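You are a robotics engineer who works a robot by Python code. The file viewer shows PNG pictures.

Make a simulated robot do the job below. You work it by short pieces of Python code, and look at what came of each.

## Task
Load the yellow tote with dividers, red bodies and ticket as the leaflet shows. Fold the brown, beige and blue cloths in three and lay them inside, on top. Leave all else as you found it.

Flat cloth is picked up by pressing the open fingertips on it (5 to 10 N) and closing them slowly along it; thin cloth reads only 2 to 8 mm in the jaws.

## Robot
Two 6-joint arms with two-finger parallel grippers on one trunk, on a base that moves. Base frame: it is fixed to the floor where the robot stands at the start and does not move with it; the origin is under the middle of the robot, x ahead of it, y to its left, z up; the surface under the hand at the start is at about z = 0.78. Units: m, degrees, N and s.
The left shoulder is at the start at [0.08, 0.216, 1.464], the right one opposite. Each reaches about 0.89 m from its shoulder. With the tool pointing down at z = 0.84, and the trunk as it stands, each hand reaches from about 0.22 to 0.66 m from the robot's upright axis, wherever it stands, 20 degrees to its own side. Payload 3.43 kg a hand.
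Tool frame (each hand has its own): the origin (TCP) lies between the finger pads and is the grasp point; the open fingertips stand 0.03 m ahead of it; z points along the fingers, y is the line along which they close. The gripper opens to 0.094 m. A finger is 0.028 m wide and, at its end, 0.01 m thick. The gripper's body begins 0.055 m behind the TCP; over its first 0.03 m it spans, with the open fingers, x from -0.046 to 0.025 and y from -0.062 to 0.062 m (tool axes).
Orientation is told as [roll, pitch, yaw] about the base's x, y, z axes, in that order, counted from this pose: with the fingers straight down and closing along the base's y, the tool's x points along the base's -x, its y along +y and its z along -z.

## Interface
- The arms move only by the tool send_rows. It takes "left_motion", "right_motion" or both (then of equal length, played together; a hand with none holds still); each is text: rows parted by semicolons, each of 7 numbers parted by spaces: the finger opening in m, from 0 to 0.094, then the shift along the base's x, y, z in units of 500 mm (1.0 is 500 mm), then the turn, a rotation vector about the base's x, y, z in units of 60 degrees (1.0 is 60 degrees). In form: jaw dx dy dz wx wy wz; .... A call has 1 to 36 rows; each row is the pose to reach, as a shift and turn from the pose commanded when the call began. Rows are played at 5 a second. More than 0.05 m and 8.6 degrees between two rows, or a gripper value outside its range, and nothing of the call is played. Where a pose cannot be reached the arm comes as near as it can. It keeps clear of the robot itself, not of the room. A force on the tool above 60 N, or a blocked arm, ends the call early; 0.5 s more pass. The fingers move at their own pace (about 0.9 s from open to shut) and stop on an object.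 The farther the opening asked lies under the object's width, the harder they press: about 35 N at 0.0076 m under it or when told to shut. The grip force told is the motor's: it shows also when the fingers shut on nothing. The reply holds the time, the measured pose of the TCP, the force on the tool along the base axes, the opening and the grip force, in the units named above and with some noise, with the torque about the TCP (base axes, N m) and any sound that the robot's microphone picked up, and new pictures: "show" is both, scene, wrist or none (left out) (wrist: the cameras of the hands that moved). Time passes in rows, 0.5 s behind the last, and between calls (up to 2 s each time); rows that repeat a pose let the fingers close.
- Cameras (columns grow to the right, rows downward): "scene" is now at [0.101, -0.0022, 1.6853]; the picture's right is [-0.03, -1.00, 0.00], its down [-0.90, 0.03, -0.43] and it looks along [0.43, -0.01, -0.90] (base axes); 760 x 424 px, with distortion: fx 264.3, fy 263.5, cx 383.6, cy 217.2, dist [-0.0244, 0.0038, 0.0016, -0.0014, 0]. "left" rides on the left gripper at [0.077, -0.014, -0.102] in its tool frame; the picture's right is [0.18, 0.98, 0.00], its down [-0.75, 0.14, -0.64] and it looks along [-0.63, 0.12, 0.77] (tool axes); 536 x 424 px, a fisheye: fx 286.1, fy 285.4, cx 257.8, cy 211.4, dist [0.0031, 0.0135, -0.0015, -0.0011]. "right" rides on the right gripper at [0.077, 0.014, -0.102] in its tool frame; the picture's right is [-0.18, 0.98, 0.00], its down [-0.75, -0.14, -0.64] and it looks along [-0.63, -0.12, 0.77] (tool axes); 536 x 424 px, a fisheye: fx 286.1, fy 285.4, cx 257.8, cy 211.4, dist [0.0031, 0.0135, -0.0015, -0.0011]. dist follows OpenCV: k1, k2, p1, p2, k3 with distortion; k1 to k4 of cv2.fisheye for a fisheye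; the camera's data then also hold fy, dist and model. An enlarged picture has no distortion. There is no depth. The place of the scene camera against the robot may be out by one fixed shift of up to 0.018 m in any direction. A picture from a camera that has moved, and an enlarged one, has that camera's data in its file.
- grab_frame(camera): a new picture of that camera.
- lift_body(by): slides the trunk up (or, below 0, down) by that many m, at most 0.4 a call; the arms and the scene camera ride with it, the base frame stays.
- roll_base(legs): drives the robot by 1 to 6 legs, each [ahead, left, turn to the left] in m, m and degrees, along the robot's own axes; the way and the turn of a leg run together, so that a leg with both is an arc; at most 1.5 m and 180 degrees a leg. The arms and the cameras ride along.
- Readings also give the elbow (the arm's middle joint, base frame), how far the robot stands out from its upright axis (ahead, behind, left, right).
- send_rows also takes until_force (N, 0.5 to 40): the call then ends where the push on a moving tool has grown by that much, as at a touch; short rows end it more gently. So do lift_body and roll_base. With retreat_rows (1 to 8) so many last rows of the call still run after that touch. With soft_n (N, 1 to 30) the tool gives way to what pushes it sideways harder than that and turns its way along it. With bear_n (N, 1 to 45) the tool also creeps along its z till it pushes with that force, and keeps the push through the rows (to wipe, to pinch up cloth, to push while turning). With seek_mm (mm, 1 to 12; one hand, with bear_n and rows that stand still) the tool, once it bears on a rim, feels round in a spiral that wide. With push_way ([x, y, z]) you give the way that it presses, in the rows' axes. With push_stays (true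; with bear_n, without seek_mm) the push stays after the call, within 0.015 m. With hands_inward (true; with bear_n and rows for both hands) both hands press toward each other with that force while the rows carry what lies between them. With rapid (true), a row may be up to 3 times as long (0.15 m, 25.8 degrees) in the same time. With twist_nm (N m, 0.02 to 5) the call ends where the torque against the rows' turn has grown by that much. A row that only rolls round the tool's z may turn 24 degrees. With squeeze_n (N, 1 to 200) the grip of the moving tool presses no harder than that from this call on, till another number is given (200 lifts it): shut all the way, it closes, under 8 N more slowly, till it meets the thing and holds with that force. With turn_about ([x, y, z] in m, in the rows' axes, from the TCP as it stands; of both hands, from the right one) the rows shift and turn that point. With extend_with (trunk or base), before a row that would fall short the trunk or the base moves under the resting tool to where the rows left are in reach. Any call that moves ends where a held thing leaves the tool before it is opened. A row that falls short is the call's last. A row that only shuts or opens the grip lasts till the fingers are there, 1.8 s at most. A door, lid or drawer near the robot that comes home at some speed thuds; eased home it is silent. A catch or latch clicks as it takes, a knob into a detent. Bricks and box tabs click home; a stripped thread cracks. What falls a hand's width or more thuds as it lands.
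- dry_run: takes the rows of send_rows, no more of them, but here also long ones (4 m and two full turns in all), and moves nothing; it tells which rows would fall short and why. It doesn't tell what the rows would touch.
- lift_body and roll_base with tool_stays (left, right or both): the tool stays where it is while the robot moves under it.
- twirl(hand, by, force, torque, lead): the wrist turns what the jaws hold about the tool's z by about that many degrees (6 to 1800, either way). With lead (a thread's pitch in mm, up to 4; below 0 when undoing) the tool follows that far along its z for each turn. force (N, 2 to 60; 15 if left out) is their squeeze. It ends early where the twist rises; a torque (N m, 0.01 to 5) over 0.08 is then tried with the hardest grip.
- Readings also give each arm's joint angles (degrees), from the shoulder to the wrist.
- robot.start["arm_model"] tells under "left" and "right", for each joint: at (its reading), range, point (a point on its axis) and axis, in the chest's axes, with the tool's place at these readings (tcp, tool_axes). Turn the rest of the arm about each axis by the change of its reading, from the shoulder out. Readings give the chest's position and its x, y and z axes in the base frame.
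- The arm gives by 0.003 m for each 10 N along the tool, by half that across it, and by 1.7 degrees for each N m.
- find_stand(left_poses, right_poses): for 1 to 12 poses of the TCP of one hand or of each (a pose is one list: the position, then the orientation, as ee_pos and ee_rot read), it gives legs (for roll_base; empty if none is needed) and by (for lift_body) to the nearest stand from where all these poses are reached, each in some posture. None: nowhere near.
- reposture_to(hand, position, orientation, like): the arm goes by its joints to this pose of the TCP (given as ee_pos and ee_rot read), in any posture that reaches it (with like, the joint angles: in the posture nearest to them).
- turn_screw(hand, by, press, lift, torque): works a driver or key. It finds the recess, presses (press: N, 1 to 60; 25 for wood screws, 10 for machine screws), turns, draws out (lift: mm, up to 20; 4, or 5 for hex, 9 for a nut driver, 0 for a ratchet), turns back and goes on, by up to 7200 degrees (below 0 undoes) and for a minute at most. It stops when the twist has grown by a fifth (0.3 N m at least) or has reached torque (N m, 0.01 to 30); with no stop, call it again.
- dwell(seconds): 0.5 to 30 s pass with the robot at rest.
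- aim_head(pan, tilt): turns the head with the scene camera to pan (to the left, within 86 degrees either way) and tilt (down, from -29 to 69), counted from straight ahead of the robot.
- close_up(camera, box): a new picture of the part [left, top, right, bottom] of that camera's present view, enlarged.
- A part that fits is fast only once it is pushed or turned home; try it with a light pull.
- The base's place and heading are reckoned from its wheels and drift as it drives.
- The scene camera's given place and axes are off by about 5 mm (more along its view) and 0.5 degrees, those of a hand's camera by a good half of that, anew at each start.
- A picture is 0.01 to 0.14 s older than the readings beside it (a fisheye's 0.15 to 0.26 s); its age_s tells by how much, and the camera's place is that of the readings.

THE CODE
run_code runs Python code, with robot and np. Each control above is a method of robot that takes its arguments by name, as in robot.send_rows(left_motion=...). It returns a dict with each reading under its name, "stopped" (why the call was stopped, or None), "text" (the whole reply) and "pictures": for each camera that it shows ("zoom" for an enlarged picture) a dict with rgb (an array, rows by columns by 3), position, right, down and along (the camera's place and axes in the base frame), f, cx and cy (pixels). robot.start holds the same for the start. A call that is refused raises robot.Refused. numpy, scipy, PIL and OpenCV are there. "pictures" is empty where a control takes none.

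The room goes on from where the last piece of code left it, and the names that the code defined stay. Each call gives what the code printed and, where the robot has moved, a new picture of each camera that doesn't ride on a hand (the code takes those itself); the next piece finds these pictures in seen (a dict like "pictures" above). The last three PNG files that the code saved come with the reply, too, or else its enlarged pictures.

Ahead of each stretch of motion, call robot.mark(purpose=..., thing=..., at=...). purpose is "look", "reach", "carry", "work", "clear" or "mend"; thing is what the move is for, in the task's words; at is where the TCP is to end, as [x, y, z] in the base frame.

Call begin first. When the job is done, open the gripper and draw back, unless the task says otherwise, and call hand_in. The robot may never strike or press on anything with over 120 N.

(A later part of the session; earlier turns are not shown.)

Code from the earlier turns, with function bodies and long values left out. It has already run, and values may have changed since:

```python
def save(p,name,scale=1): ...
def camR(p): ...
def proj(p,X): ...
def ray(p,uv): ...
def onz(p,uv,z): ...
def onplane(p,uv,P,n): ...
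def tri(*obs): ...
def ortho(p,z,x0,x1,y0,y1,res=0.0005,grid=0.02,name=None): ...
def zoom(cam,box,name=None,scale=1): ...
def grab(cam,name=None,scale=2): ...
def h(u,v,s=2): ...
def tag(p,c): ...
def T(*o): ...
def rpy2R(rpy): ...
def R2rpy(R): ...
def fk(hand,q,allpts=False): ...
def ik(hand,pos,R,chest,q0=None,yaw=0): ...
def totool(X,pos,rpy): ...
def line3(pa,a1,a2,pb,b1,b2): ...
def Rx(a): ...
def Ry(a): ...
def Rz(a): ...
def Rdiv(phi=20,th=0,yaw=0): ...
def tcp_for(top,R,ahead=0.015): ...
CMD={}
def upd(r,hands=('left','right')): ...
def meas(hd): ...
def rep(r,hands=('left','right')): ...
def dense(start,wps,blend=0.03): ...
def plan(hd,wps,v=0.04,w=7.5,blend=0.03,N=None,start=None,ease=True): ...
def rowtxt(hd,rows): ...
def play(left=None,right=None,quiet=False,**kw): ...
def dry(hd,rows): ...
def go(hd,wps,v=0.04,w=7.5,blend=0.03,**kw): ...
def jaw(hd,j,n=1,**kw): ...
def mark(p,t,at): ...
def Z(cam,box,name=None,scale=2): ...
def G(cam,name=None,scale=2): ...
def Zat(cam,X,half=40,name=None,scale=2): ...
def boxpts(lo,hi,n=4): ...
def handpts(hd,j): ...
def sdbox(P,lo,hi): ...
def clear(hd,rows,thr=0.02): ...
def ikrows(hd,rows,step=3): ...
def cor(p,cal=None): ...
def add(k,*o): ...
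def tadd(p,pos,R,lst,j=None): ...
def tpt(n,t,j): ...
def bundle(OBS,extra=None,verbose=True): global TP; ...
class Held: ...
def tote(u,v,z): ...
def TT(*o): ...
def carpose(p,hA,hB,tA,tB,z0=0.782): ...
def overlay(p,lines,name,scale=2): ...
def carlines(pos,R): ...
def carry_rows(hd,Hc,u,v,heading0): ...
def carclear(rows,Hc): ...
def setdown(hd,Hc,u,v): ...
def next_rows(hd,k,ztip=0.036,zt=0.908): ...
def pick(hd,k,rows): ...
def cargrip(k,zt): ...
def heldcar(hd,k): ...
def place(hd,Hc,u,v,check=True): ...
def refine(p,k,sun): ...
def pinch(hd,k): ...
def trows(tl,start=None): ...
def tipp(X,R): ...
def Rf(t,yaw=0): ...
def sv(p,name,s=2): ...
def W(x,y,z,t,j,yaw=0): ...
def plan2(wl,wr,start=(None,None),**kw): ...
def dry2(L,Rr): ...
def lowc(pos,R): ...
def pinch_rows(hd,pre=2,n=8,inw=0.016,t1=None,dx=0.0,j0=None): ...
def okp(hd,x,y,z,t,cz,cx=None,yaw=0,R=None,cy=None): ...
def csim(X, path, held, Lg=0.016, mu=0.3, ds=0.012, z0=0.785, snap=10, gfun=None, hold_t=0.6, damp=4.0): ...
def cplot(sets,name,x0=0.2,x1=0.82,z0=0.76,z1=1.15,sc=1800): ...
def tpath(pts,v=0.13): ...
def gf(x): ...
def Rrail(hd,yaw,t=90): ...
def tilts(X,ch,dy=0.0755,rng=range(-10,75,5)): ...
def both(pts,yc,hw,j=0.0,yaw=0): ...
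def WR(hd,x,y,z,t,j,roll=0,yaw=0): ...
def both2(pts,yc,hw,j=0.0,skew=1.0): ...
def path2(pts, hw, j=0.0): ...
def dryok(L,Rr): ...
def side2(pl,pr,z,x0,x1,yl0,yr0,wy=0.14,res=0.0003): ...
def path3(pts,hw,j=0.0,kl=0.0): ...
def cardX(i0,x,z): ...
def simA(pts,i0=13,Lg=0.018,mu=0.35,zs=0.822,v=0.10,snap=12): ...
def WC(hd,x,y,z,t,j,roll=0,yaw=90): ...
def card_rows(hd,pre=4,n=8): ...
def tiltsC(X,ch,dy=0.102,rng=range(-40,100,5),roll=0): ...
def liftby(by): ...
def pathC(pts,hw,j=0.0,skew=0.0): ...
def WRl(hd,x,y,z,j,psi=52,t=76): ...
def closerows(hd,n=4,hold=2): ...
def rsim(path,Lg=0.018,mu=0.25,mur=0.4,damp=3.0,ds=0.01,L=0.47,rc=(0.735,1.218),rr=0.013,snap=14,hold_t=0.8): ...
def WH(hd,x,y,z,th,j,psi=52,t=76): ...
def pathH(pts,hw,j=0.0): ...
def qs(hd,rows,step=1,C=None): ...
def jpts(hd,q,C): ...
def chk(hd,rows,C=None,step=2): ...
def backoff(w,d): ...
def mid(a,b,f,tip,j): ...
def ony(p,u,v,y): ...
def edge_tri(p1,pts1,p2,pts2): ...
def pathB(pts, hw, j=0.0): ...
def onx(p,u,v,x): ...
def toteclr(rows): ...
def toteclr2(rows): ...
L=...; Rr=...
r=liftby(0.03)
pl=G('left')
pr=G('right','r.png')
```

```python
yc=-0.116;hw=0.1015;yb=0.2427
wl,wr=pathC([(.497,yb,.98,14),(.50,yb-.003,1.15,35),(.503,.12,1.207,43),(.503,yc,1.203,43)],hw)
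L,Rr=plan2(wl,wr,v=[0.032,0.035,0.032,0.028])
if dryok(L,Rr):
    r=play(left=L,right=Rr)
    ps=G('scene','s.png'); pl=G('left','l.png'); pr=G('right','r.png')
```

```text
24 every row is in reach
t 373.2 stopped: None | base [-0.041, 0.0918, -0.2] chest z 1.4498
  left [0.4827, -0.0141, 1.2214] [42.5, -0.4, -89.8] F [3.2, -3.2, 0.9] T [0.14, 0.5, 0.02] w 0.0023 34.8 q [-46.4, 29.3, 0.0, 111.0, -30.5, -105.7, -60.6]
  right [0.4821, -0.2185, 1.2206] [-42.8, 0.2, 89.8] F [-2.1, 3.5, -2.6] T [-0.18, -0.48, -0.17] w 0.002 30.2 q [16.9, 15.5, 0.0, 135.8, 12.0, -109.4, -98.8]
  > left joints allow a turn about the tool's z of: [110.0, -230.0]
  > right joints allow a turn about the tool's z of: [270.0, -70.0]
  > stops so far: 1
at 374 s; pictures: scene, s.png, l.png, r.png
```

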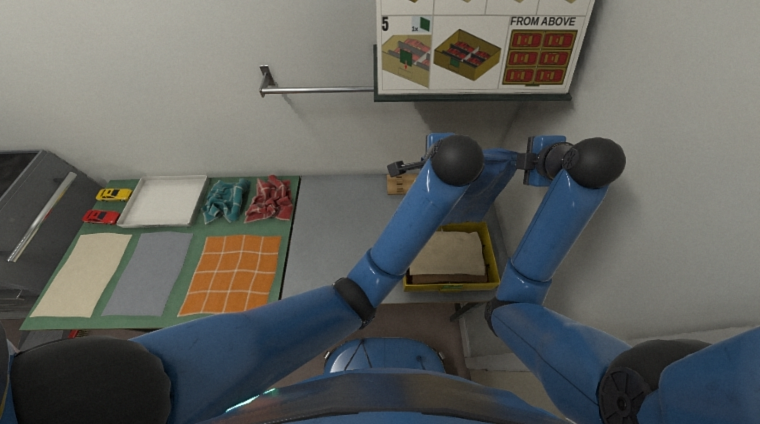

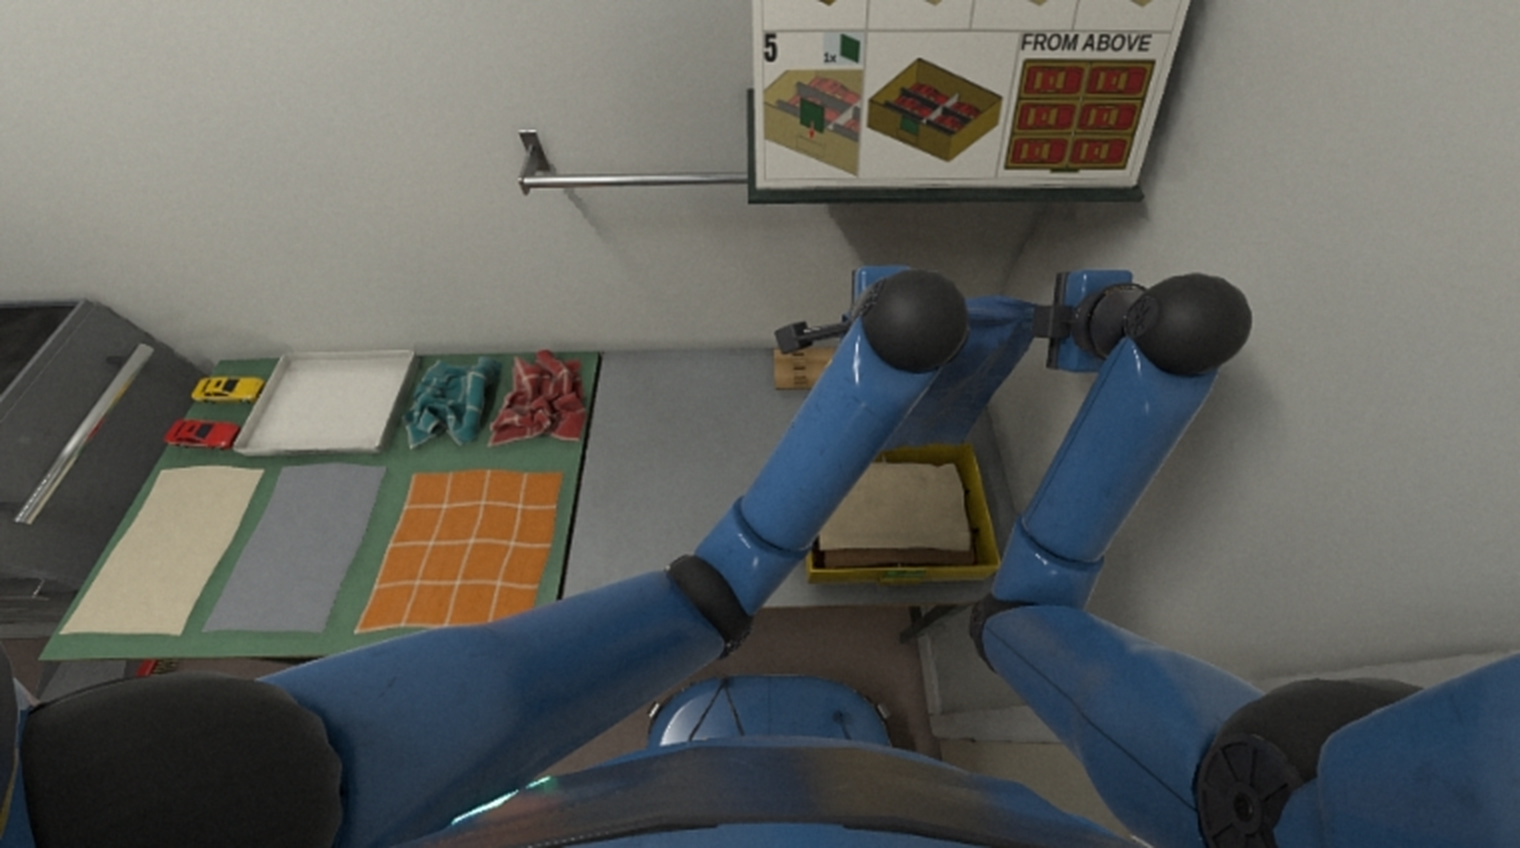

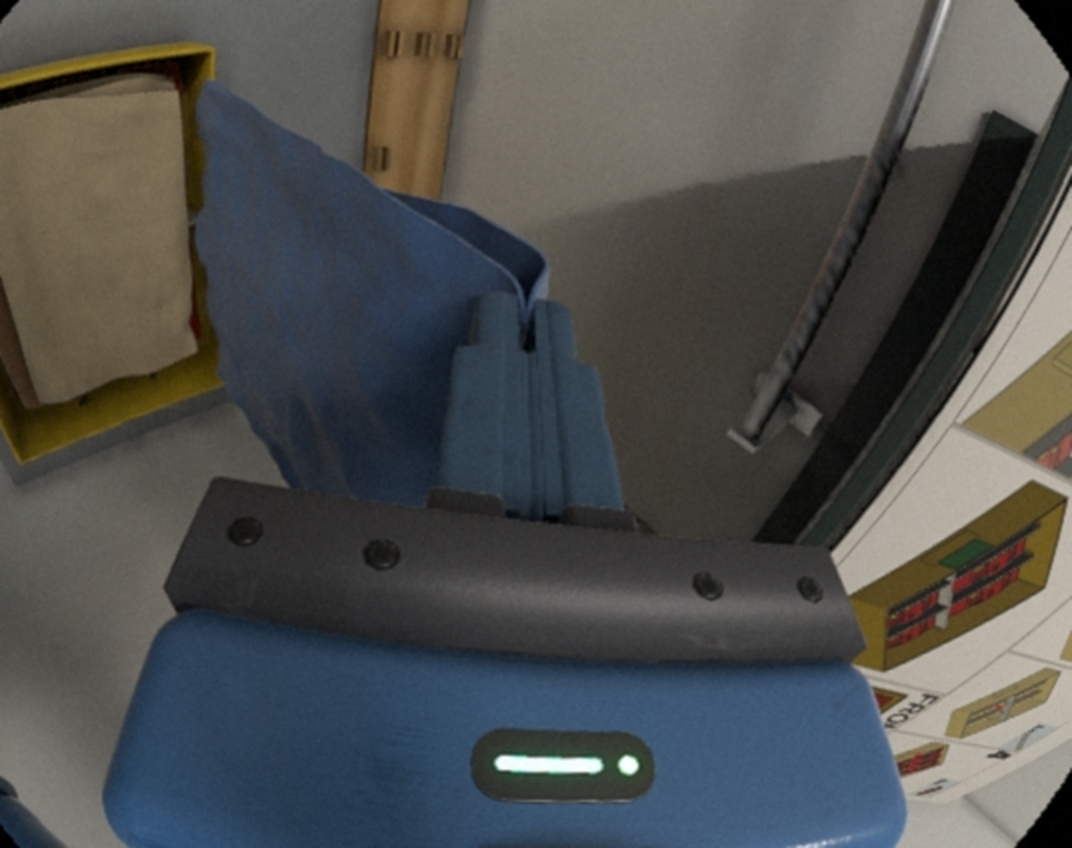

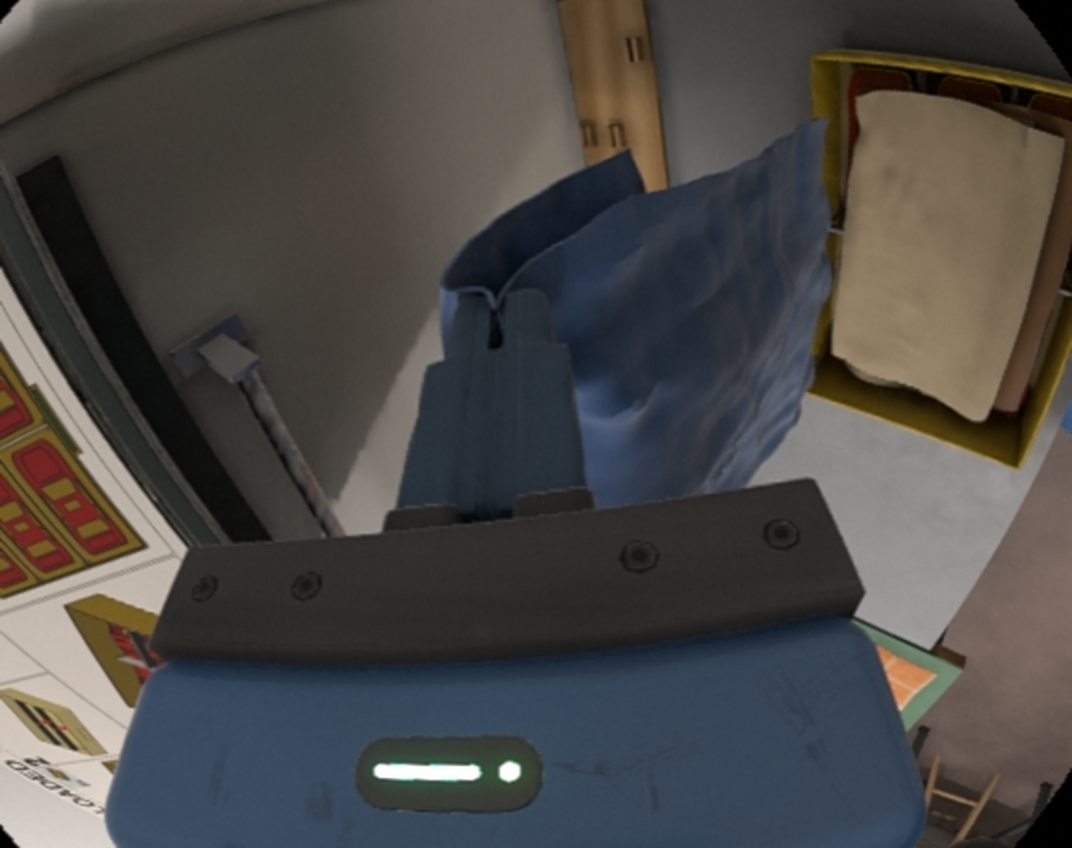

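```python
a=Z('left',[60,20,180,220],'a.png'); b=Z('right',[330,30,460,250],'b.png'); c=Z('scene',[420,200,520,260],'c.png')
```

```text
at 375 s; pictures: a.png, b.png, c.png
```

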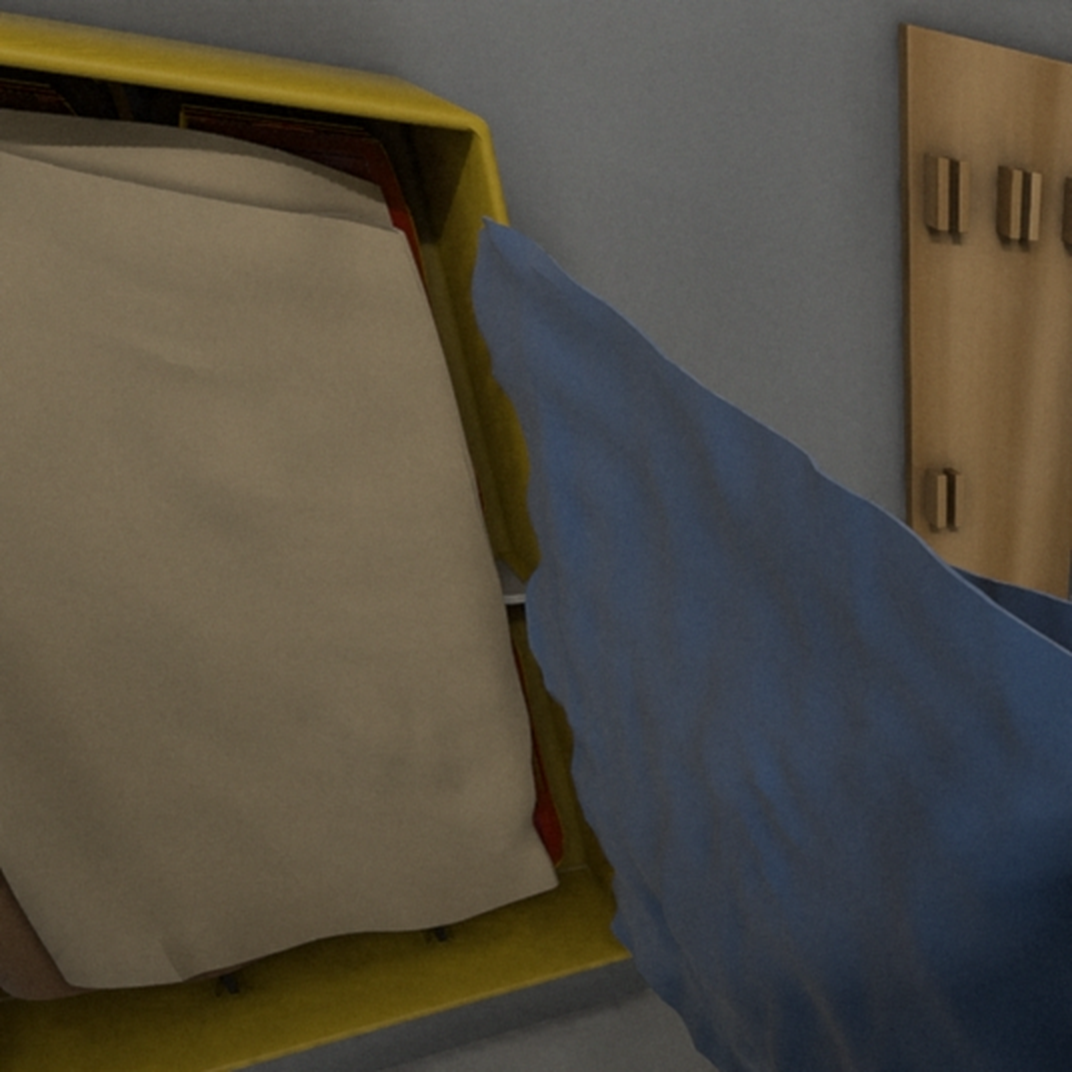

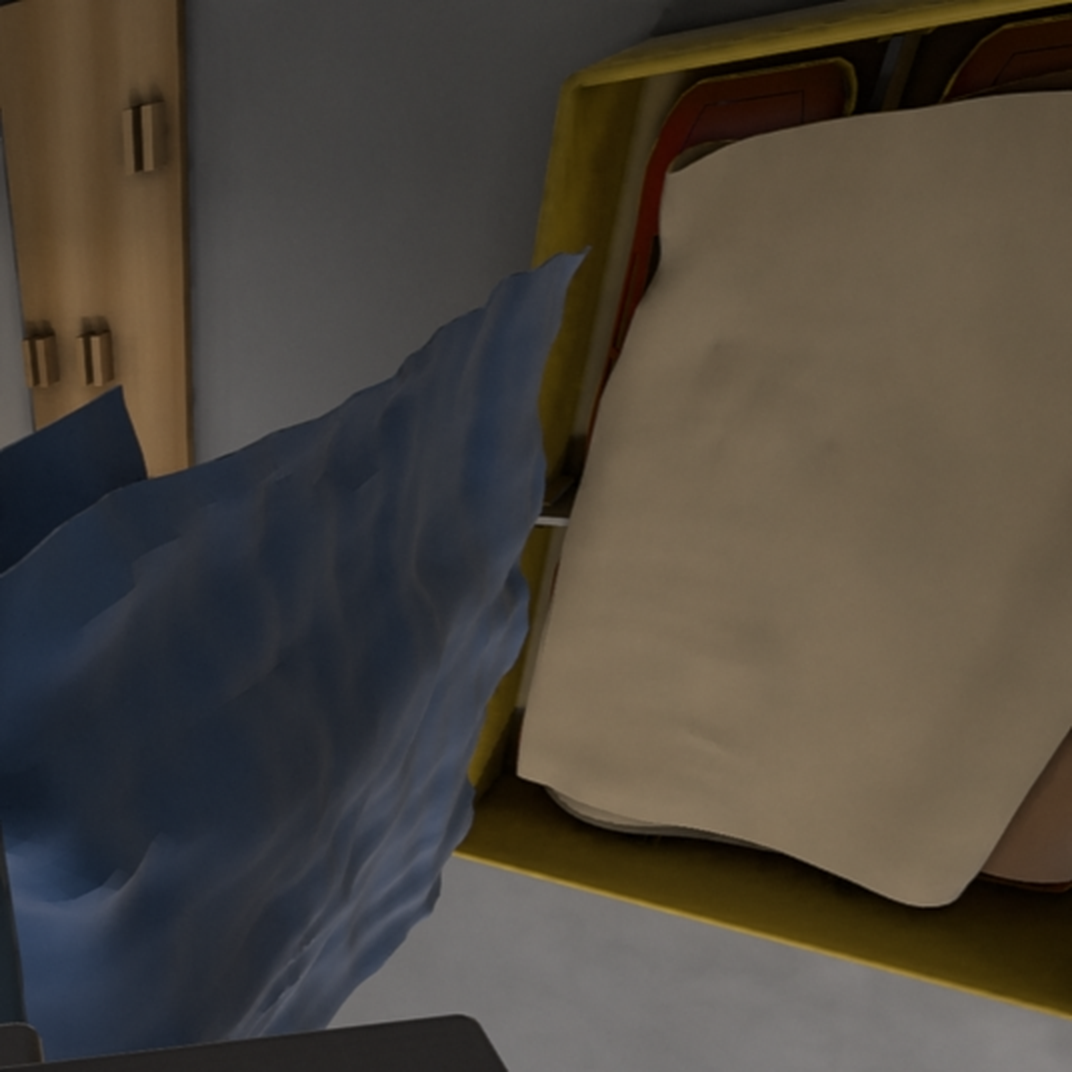

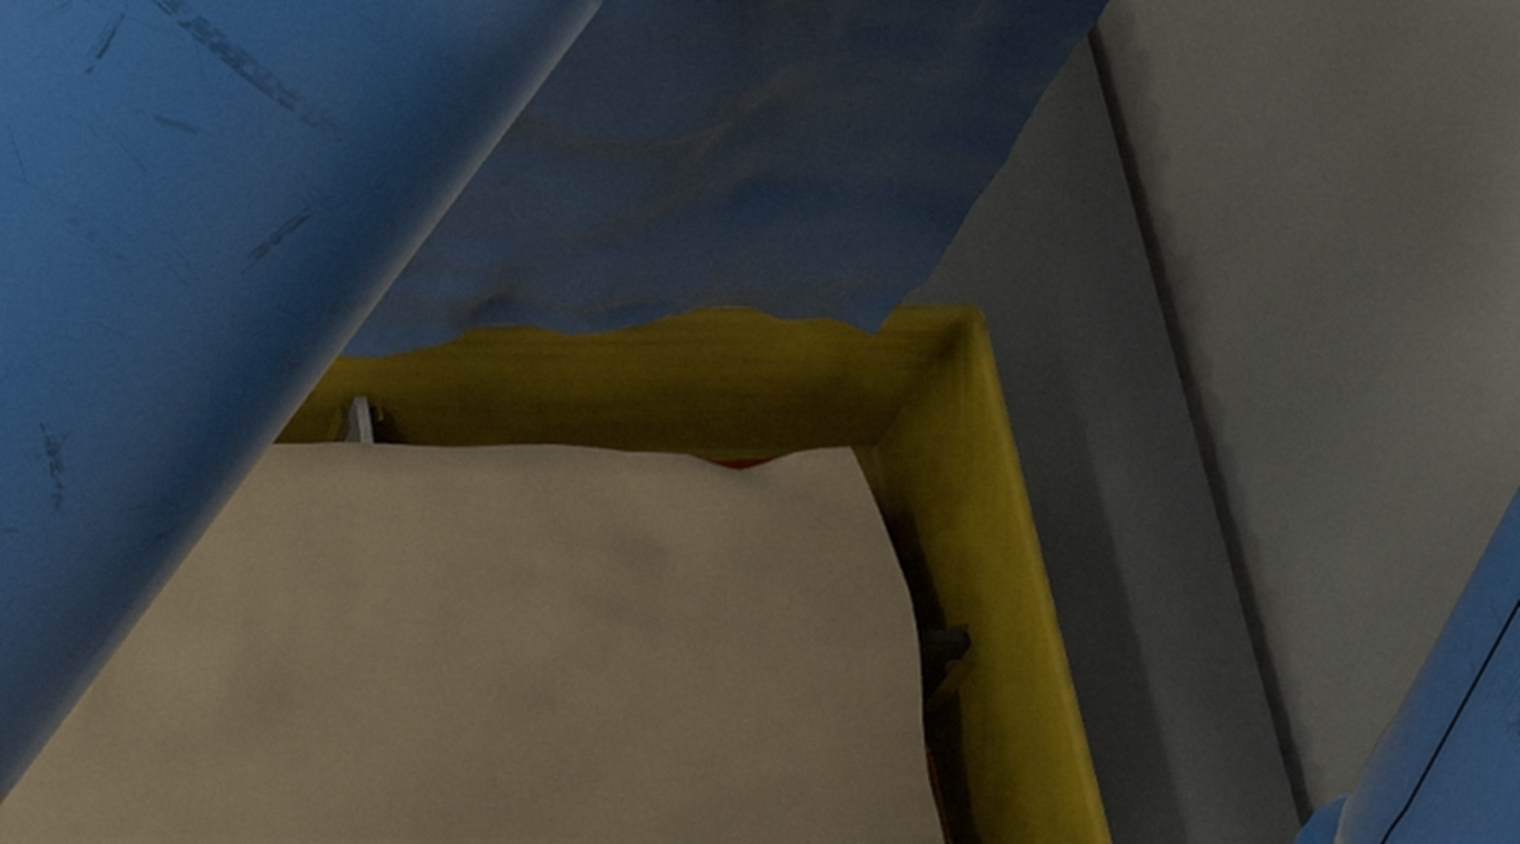

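```python
print('right corner',TT((b,590,247),(c,876,335)))
print('beige far right',TT((b,668,173),(c,850,447),(a,557,884)))
print('beige far left',TT((a,404,231),(b,517,775)))
for z in (0.89,0.90,0.91): print(z,onz(cor(a),h(486,217),z).round(3),onz(cor(b),h(590,247),z).round(3))
for hd in CMD: p,R=meas(hd);print(hd,p+R[:,2]*.03)
```

```text
right corner (array([ 0.4959, -0.2212,  0.8919]), [0.0004, 0.0004])
beige far right (array([ 0.4919, -0.2297,  0.8383]), [0.0003, 0.001, 0.0009])
beige far left (array([0.493 , 0.0021, 0.8343]), [0.0005, 0.0005])
0.89 [0.502 0.016 0.89 ] [ 0.497 -0.221  0.89 ]
0.9 [0.499 0.017 0.9  ] [ 0.494 -0.223  0.9  ]
0.91 [0.497 0.018 0.91 ] [ 0.492 -0.225  0.91 ]
left [ 0.503  -0.0142  1.1993]
right [ 0.5025 -0.2186  1.1986]
at 375 s; pictures: none, as the robot has not moved
```

```python
yc=-0.121
P1=[(.485,1.177,42,0),(.473,1.147,40,2),(.344,1.013,21,6),(.334,.993,16,6),(.350,.973,11,6),(.391,.934,5,6)]
wl,wr=pathC([(p[0],yc,*p[1:]) for p in P1],hw,skew=1.2)
L,Rr=plan2(wl,wr,v=0.02,blend=0.012)
print('min cam y',min((p+R@[.077,.014,-.102])[1] for p,R,j in Rr))
if dryok(L,Rr):
    mark('work','blue cloth',L[-1][0]); r=play(left=L,right=Rr)
    ps=G('scene'); pl=G('left','l.png'); pr=G('right','r.png');b=Z('right',[140,50,360,170],'b.png')
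```

```text
min cam y -0.3126958948811086
19 every row is in reach
t 379.2 stopped: None | base [-0.041, 0.0919, -0.2] chest z 1.4498
  left [0.3862, -0.0158, 0.9603] [4.9, -6.3, -89.8] F [1.3, -0.6, 0.6] T [-0.12, 0.11, -0.07] w 0.0023 34.7 q [-42.4, 15.0, 0.0, 91.4, 1.3, -98.5, -46.6]
  right [0.3894, -0.2264, 0.959] [-4.9, -5.8, 90.0] F [-1.2, -0.2, -1.3] T [0.2, -0.28, -0.08] w 0.002 30.0 q [20.2, 1.0, 0.0, 109.1, 7.5, -107.3, -107.8]
  > left joints allow a turn about the tool's z of: [120.0, -210.0]
  > right joints allow a turn about the tool's z of: [280.0, -60.0]
  > stops so far: 1
at 380 s; pictures: scene, l.png, r.png, b.png
```

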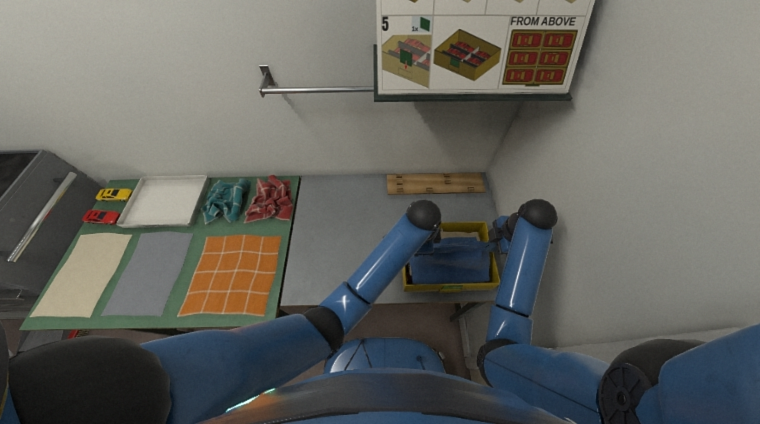

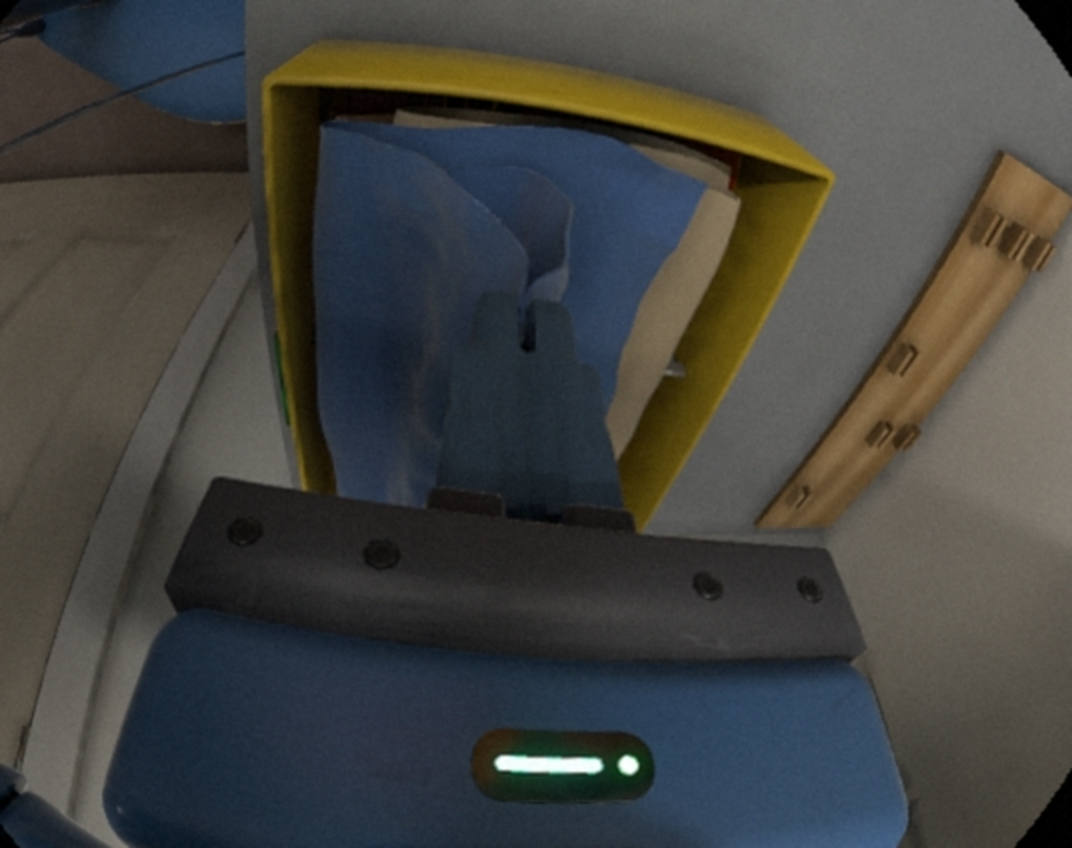

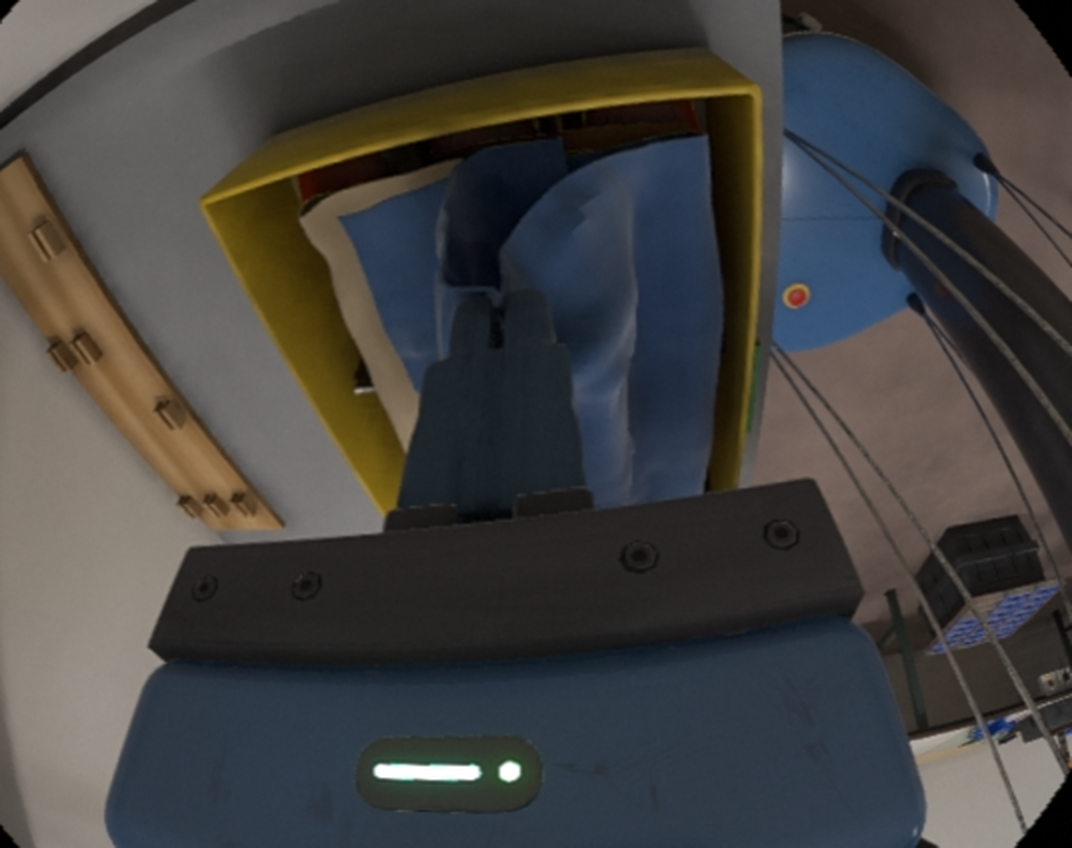

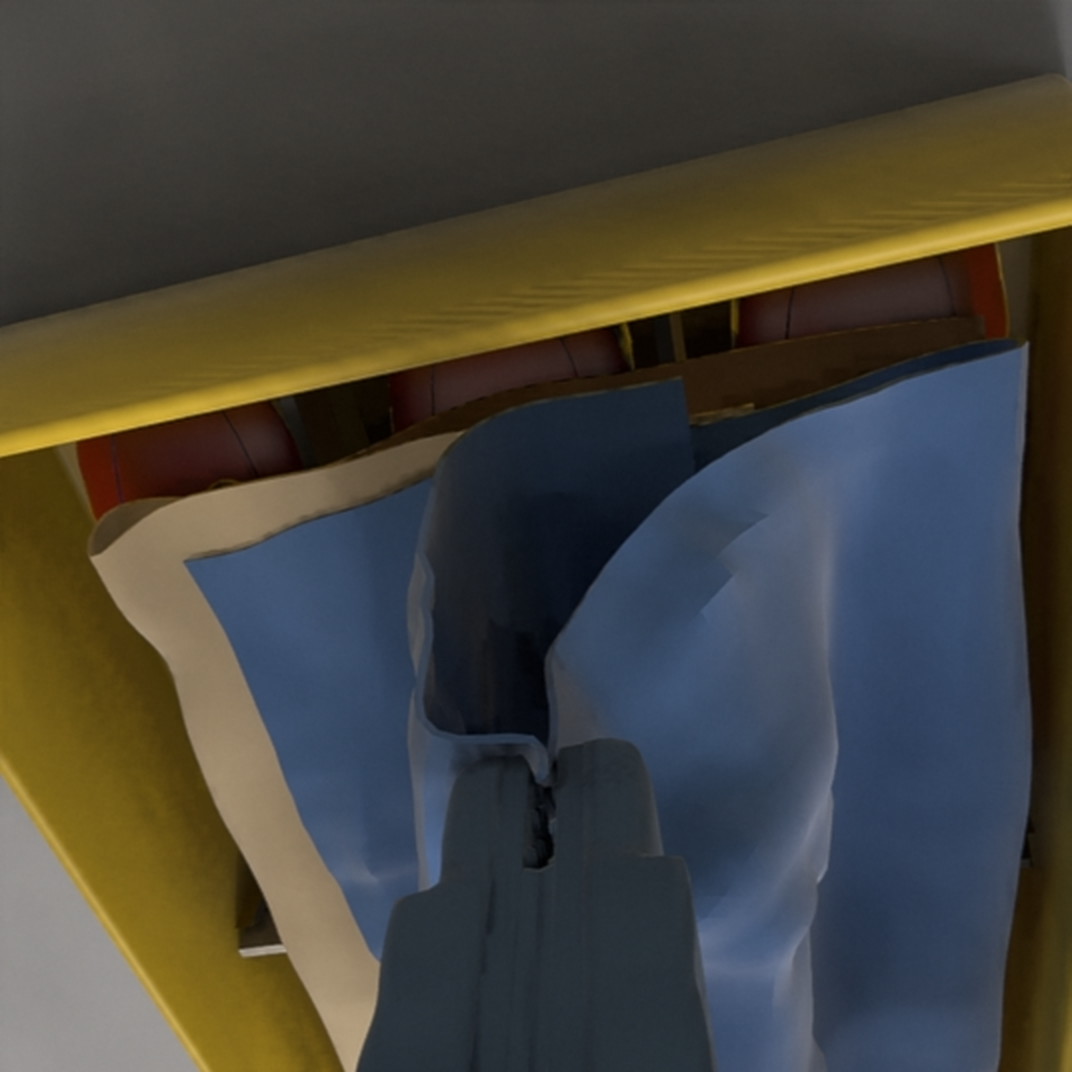

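```python
a=Z('left',[140,40,380,170],'a.png')
for nm,p,uv,z in (('L fold',pl,(321,127),.84),('L end',pl,(707,186),.843),('R fold',pr,(706,136),.84),('R end',pr,(339,217),.843),('R flap',pr,(560,140),.848)): print(nm,onz(cor(p),h(*uv),z).round(3))
c=Z('scene',[390,212,510,298],'c.png')
```

```text
L fold [0.313 0.006 0.84 ]
L end [0.468 0.008 0.843]
R fold [ 0.319 -0.242  0.84 ]
R end [ 0.47  -0.231  0.843]
R flap [ 0.374 -0.249  0.848]
at 380 s; pictures: a.png, c.png
```

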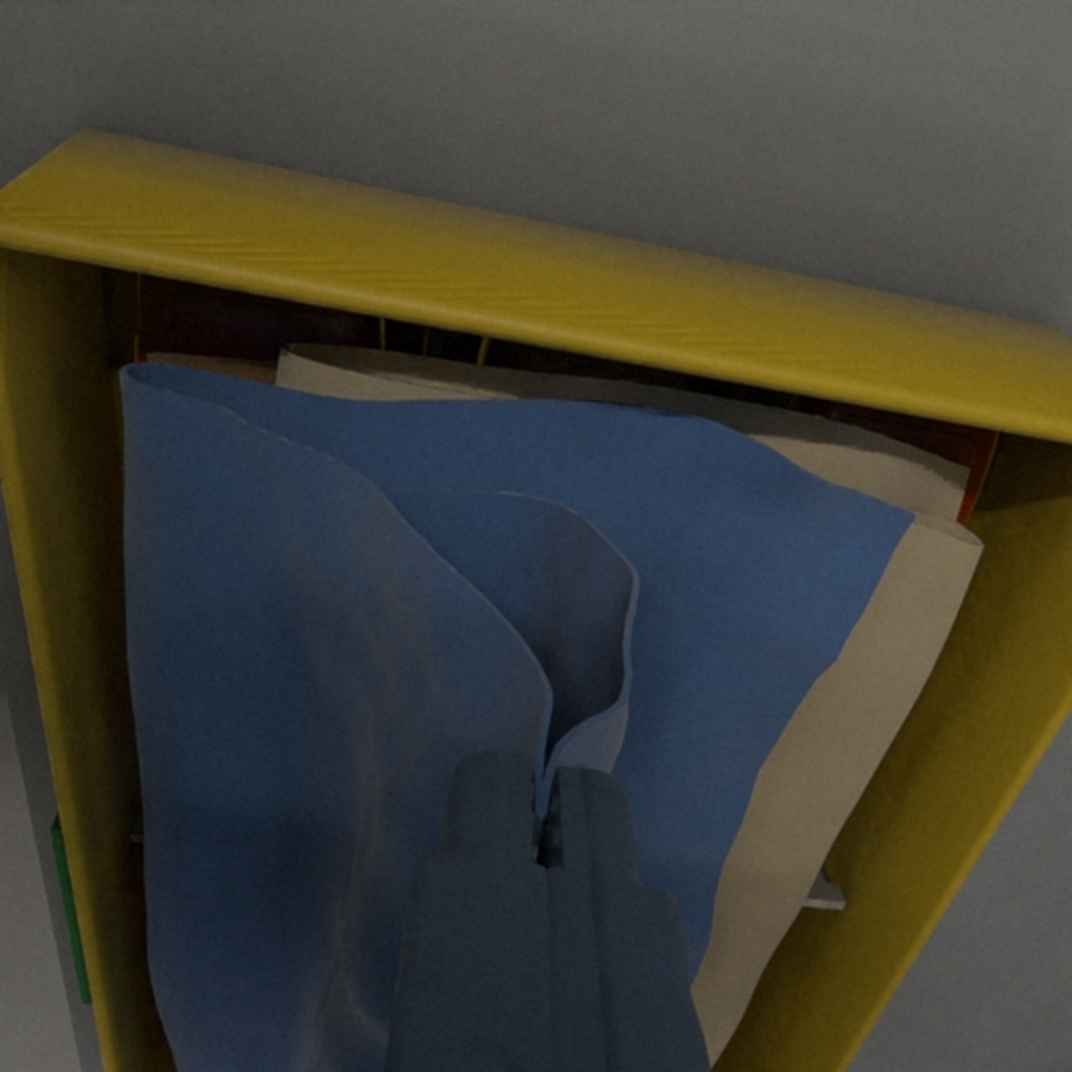

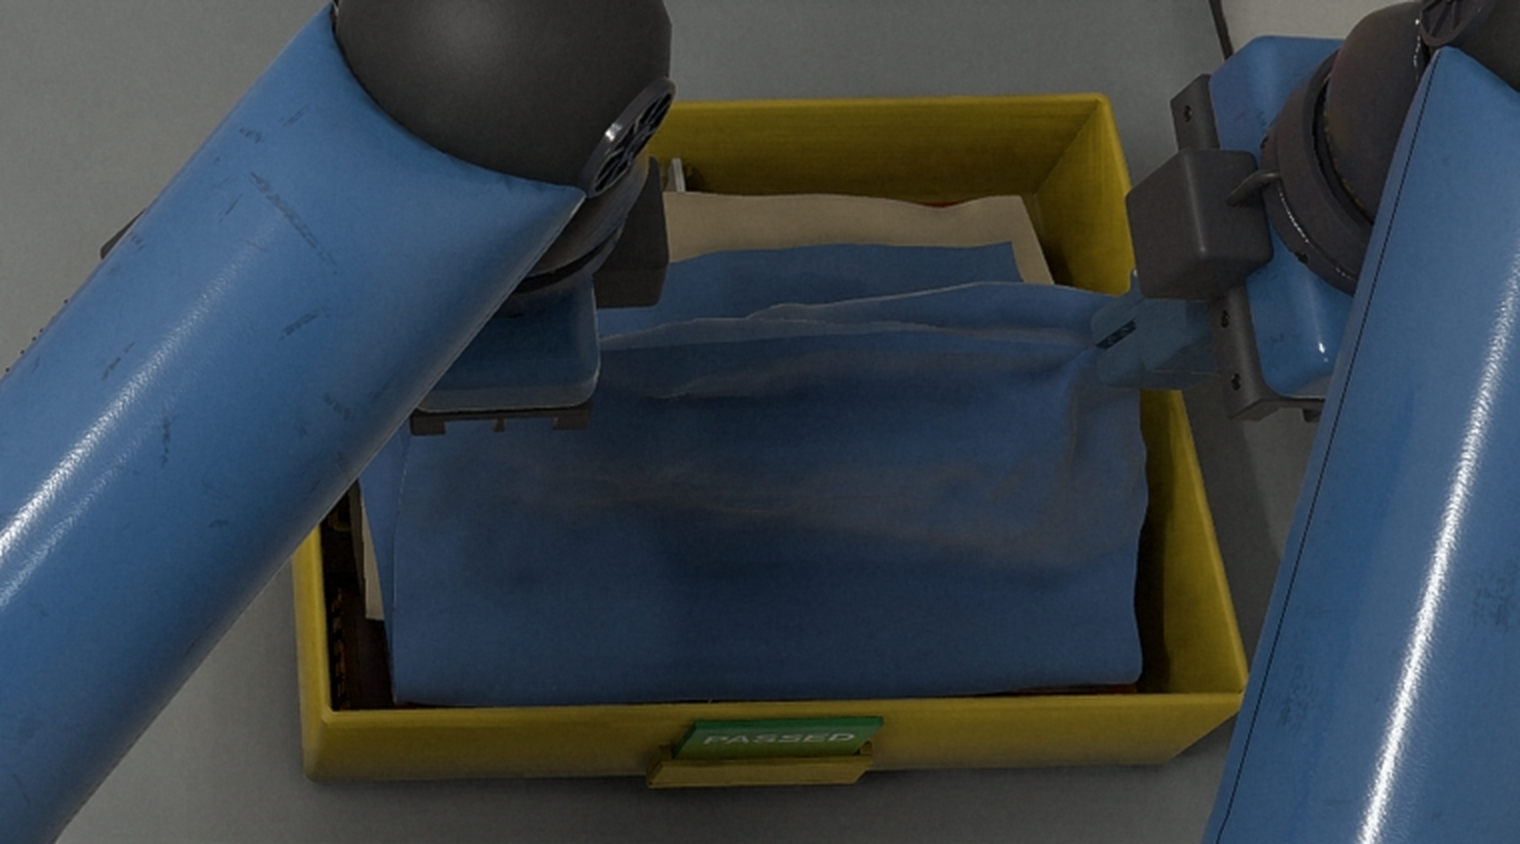

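```python
yc=-0.117
wl,wr=pathC([(.380,-.12,.985,13,6),(.412,-.119,1.07,28,4),(.470,yc,1.155,40,2),(.503,yc,1.180,42,0)],hw,skew=1.0)
L,Rr=plan2(wl,wr,v=[0.028,0.028,0.025,0.015],blend=0.02)
if dryok(L,Rr):
    mark('mend','blue cloth',L[-1][0]); r=play(left=L,right=Rr)
    ps=G('scene'); a=Z('left',[60,20,180,220],'a.png'); b=Z('right',[330,30,460,250],'b.png'); c=Z('scene',[420,200,520,260],'c.png')
```

```text
13 every row is in reach
t 382.7 stopped: None | base [-0.041, 0.0919, -0.2] chest z 1.4498
  left [0.4815, -0.0151, 1.199] [41.5, -0.4, -90.0] F [2.0, -4.0, 0.1] T [0.21, 0.13, 0.09] w 0.0023 34.7 q [-46.4, 27.4, 0.0, 109.8, -29.5, -103.7, -59.1]
  right [0.4837, -0.2194, 1.1977] [-41.6, -0.1, 90.2] F [-1.9, 1.9, -4.5] T [-0.05, -0.62, -0.11] w 0.002 30.0 q [17.1, 13.1, 0.0, 133.8, 12.1, -106.3, -99.8]
  > left joints allow a turn about the tool's z of: [110.0, -230.0]
  > right joints allow a turn about the tool's z of: [270.0, -70.0]
  > stops so far: 1
at 384 s; pictures: scene, a.png, b.png, c.png
```

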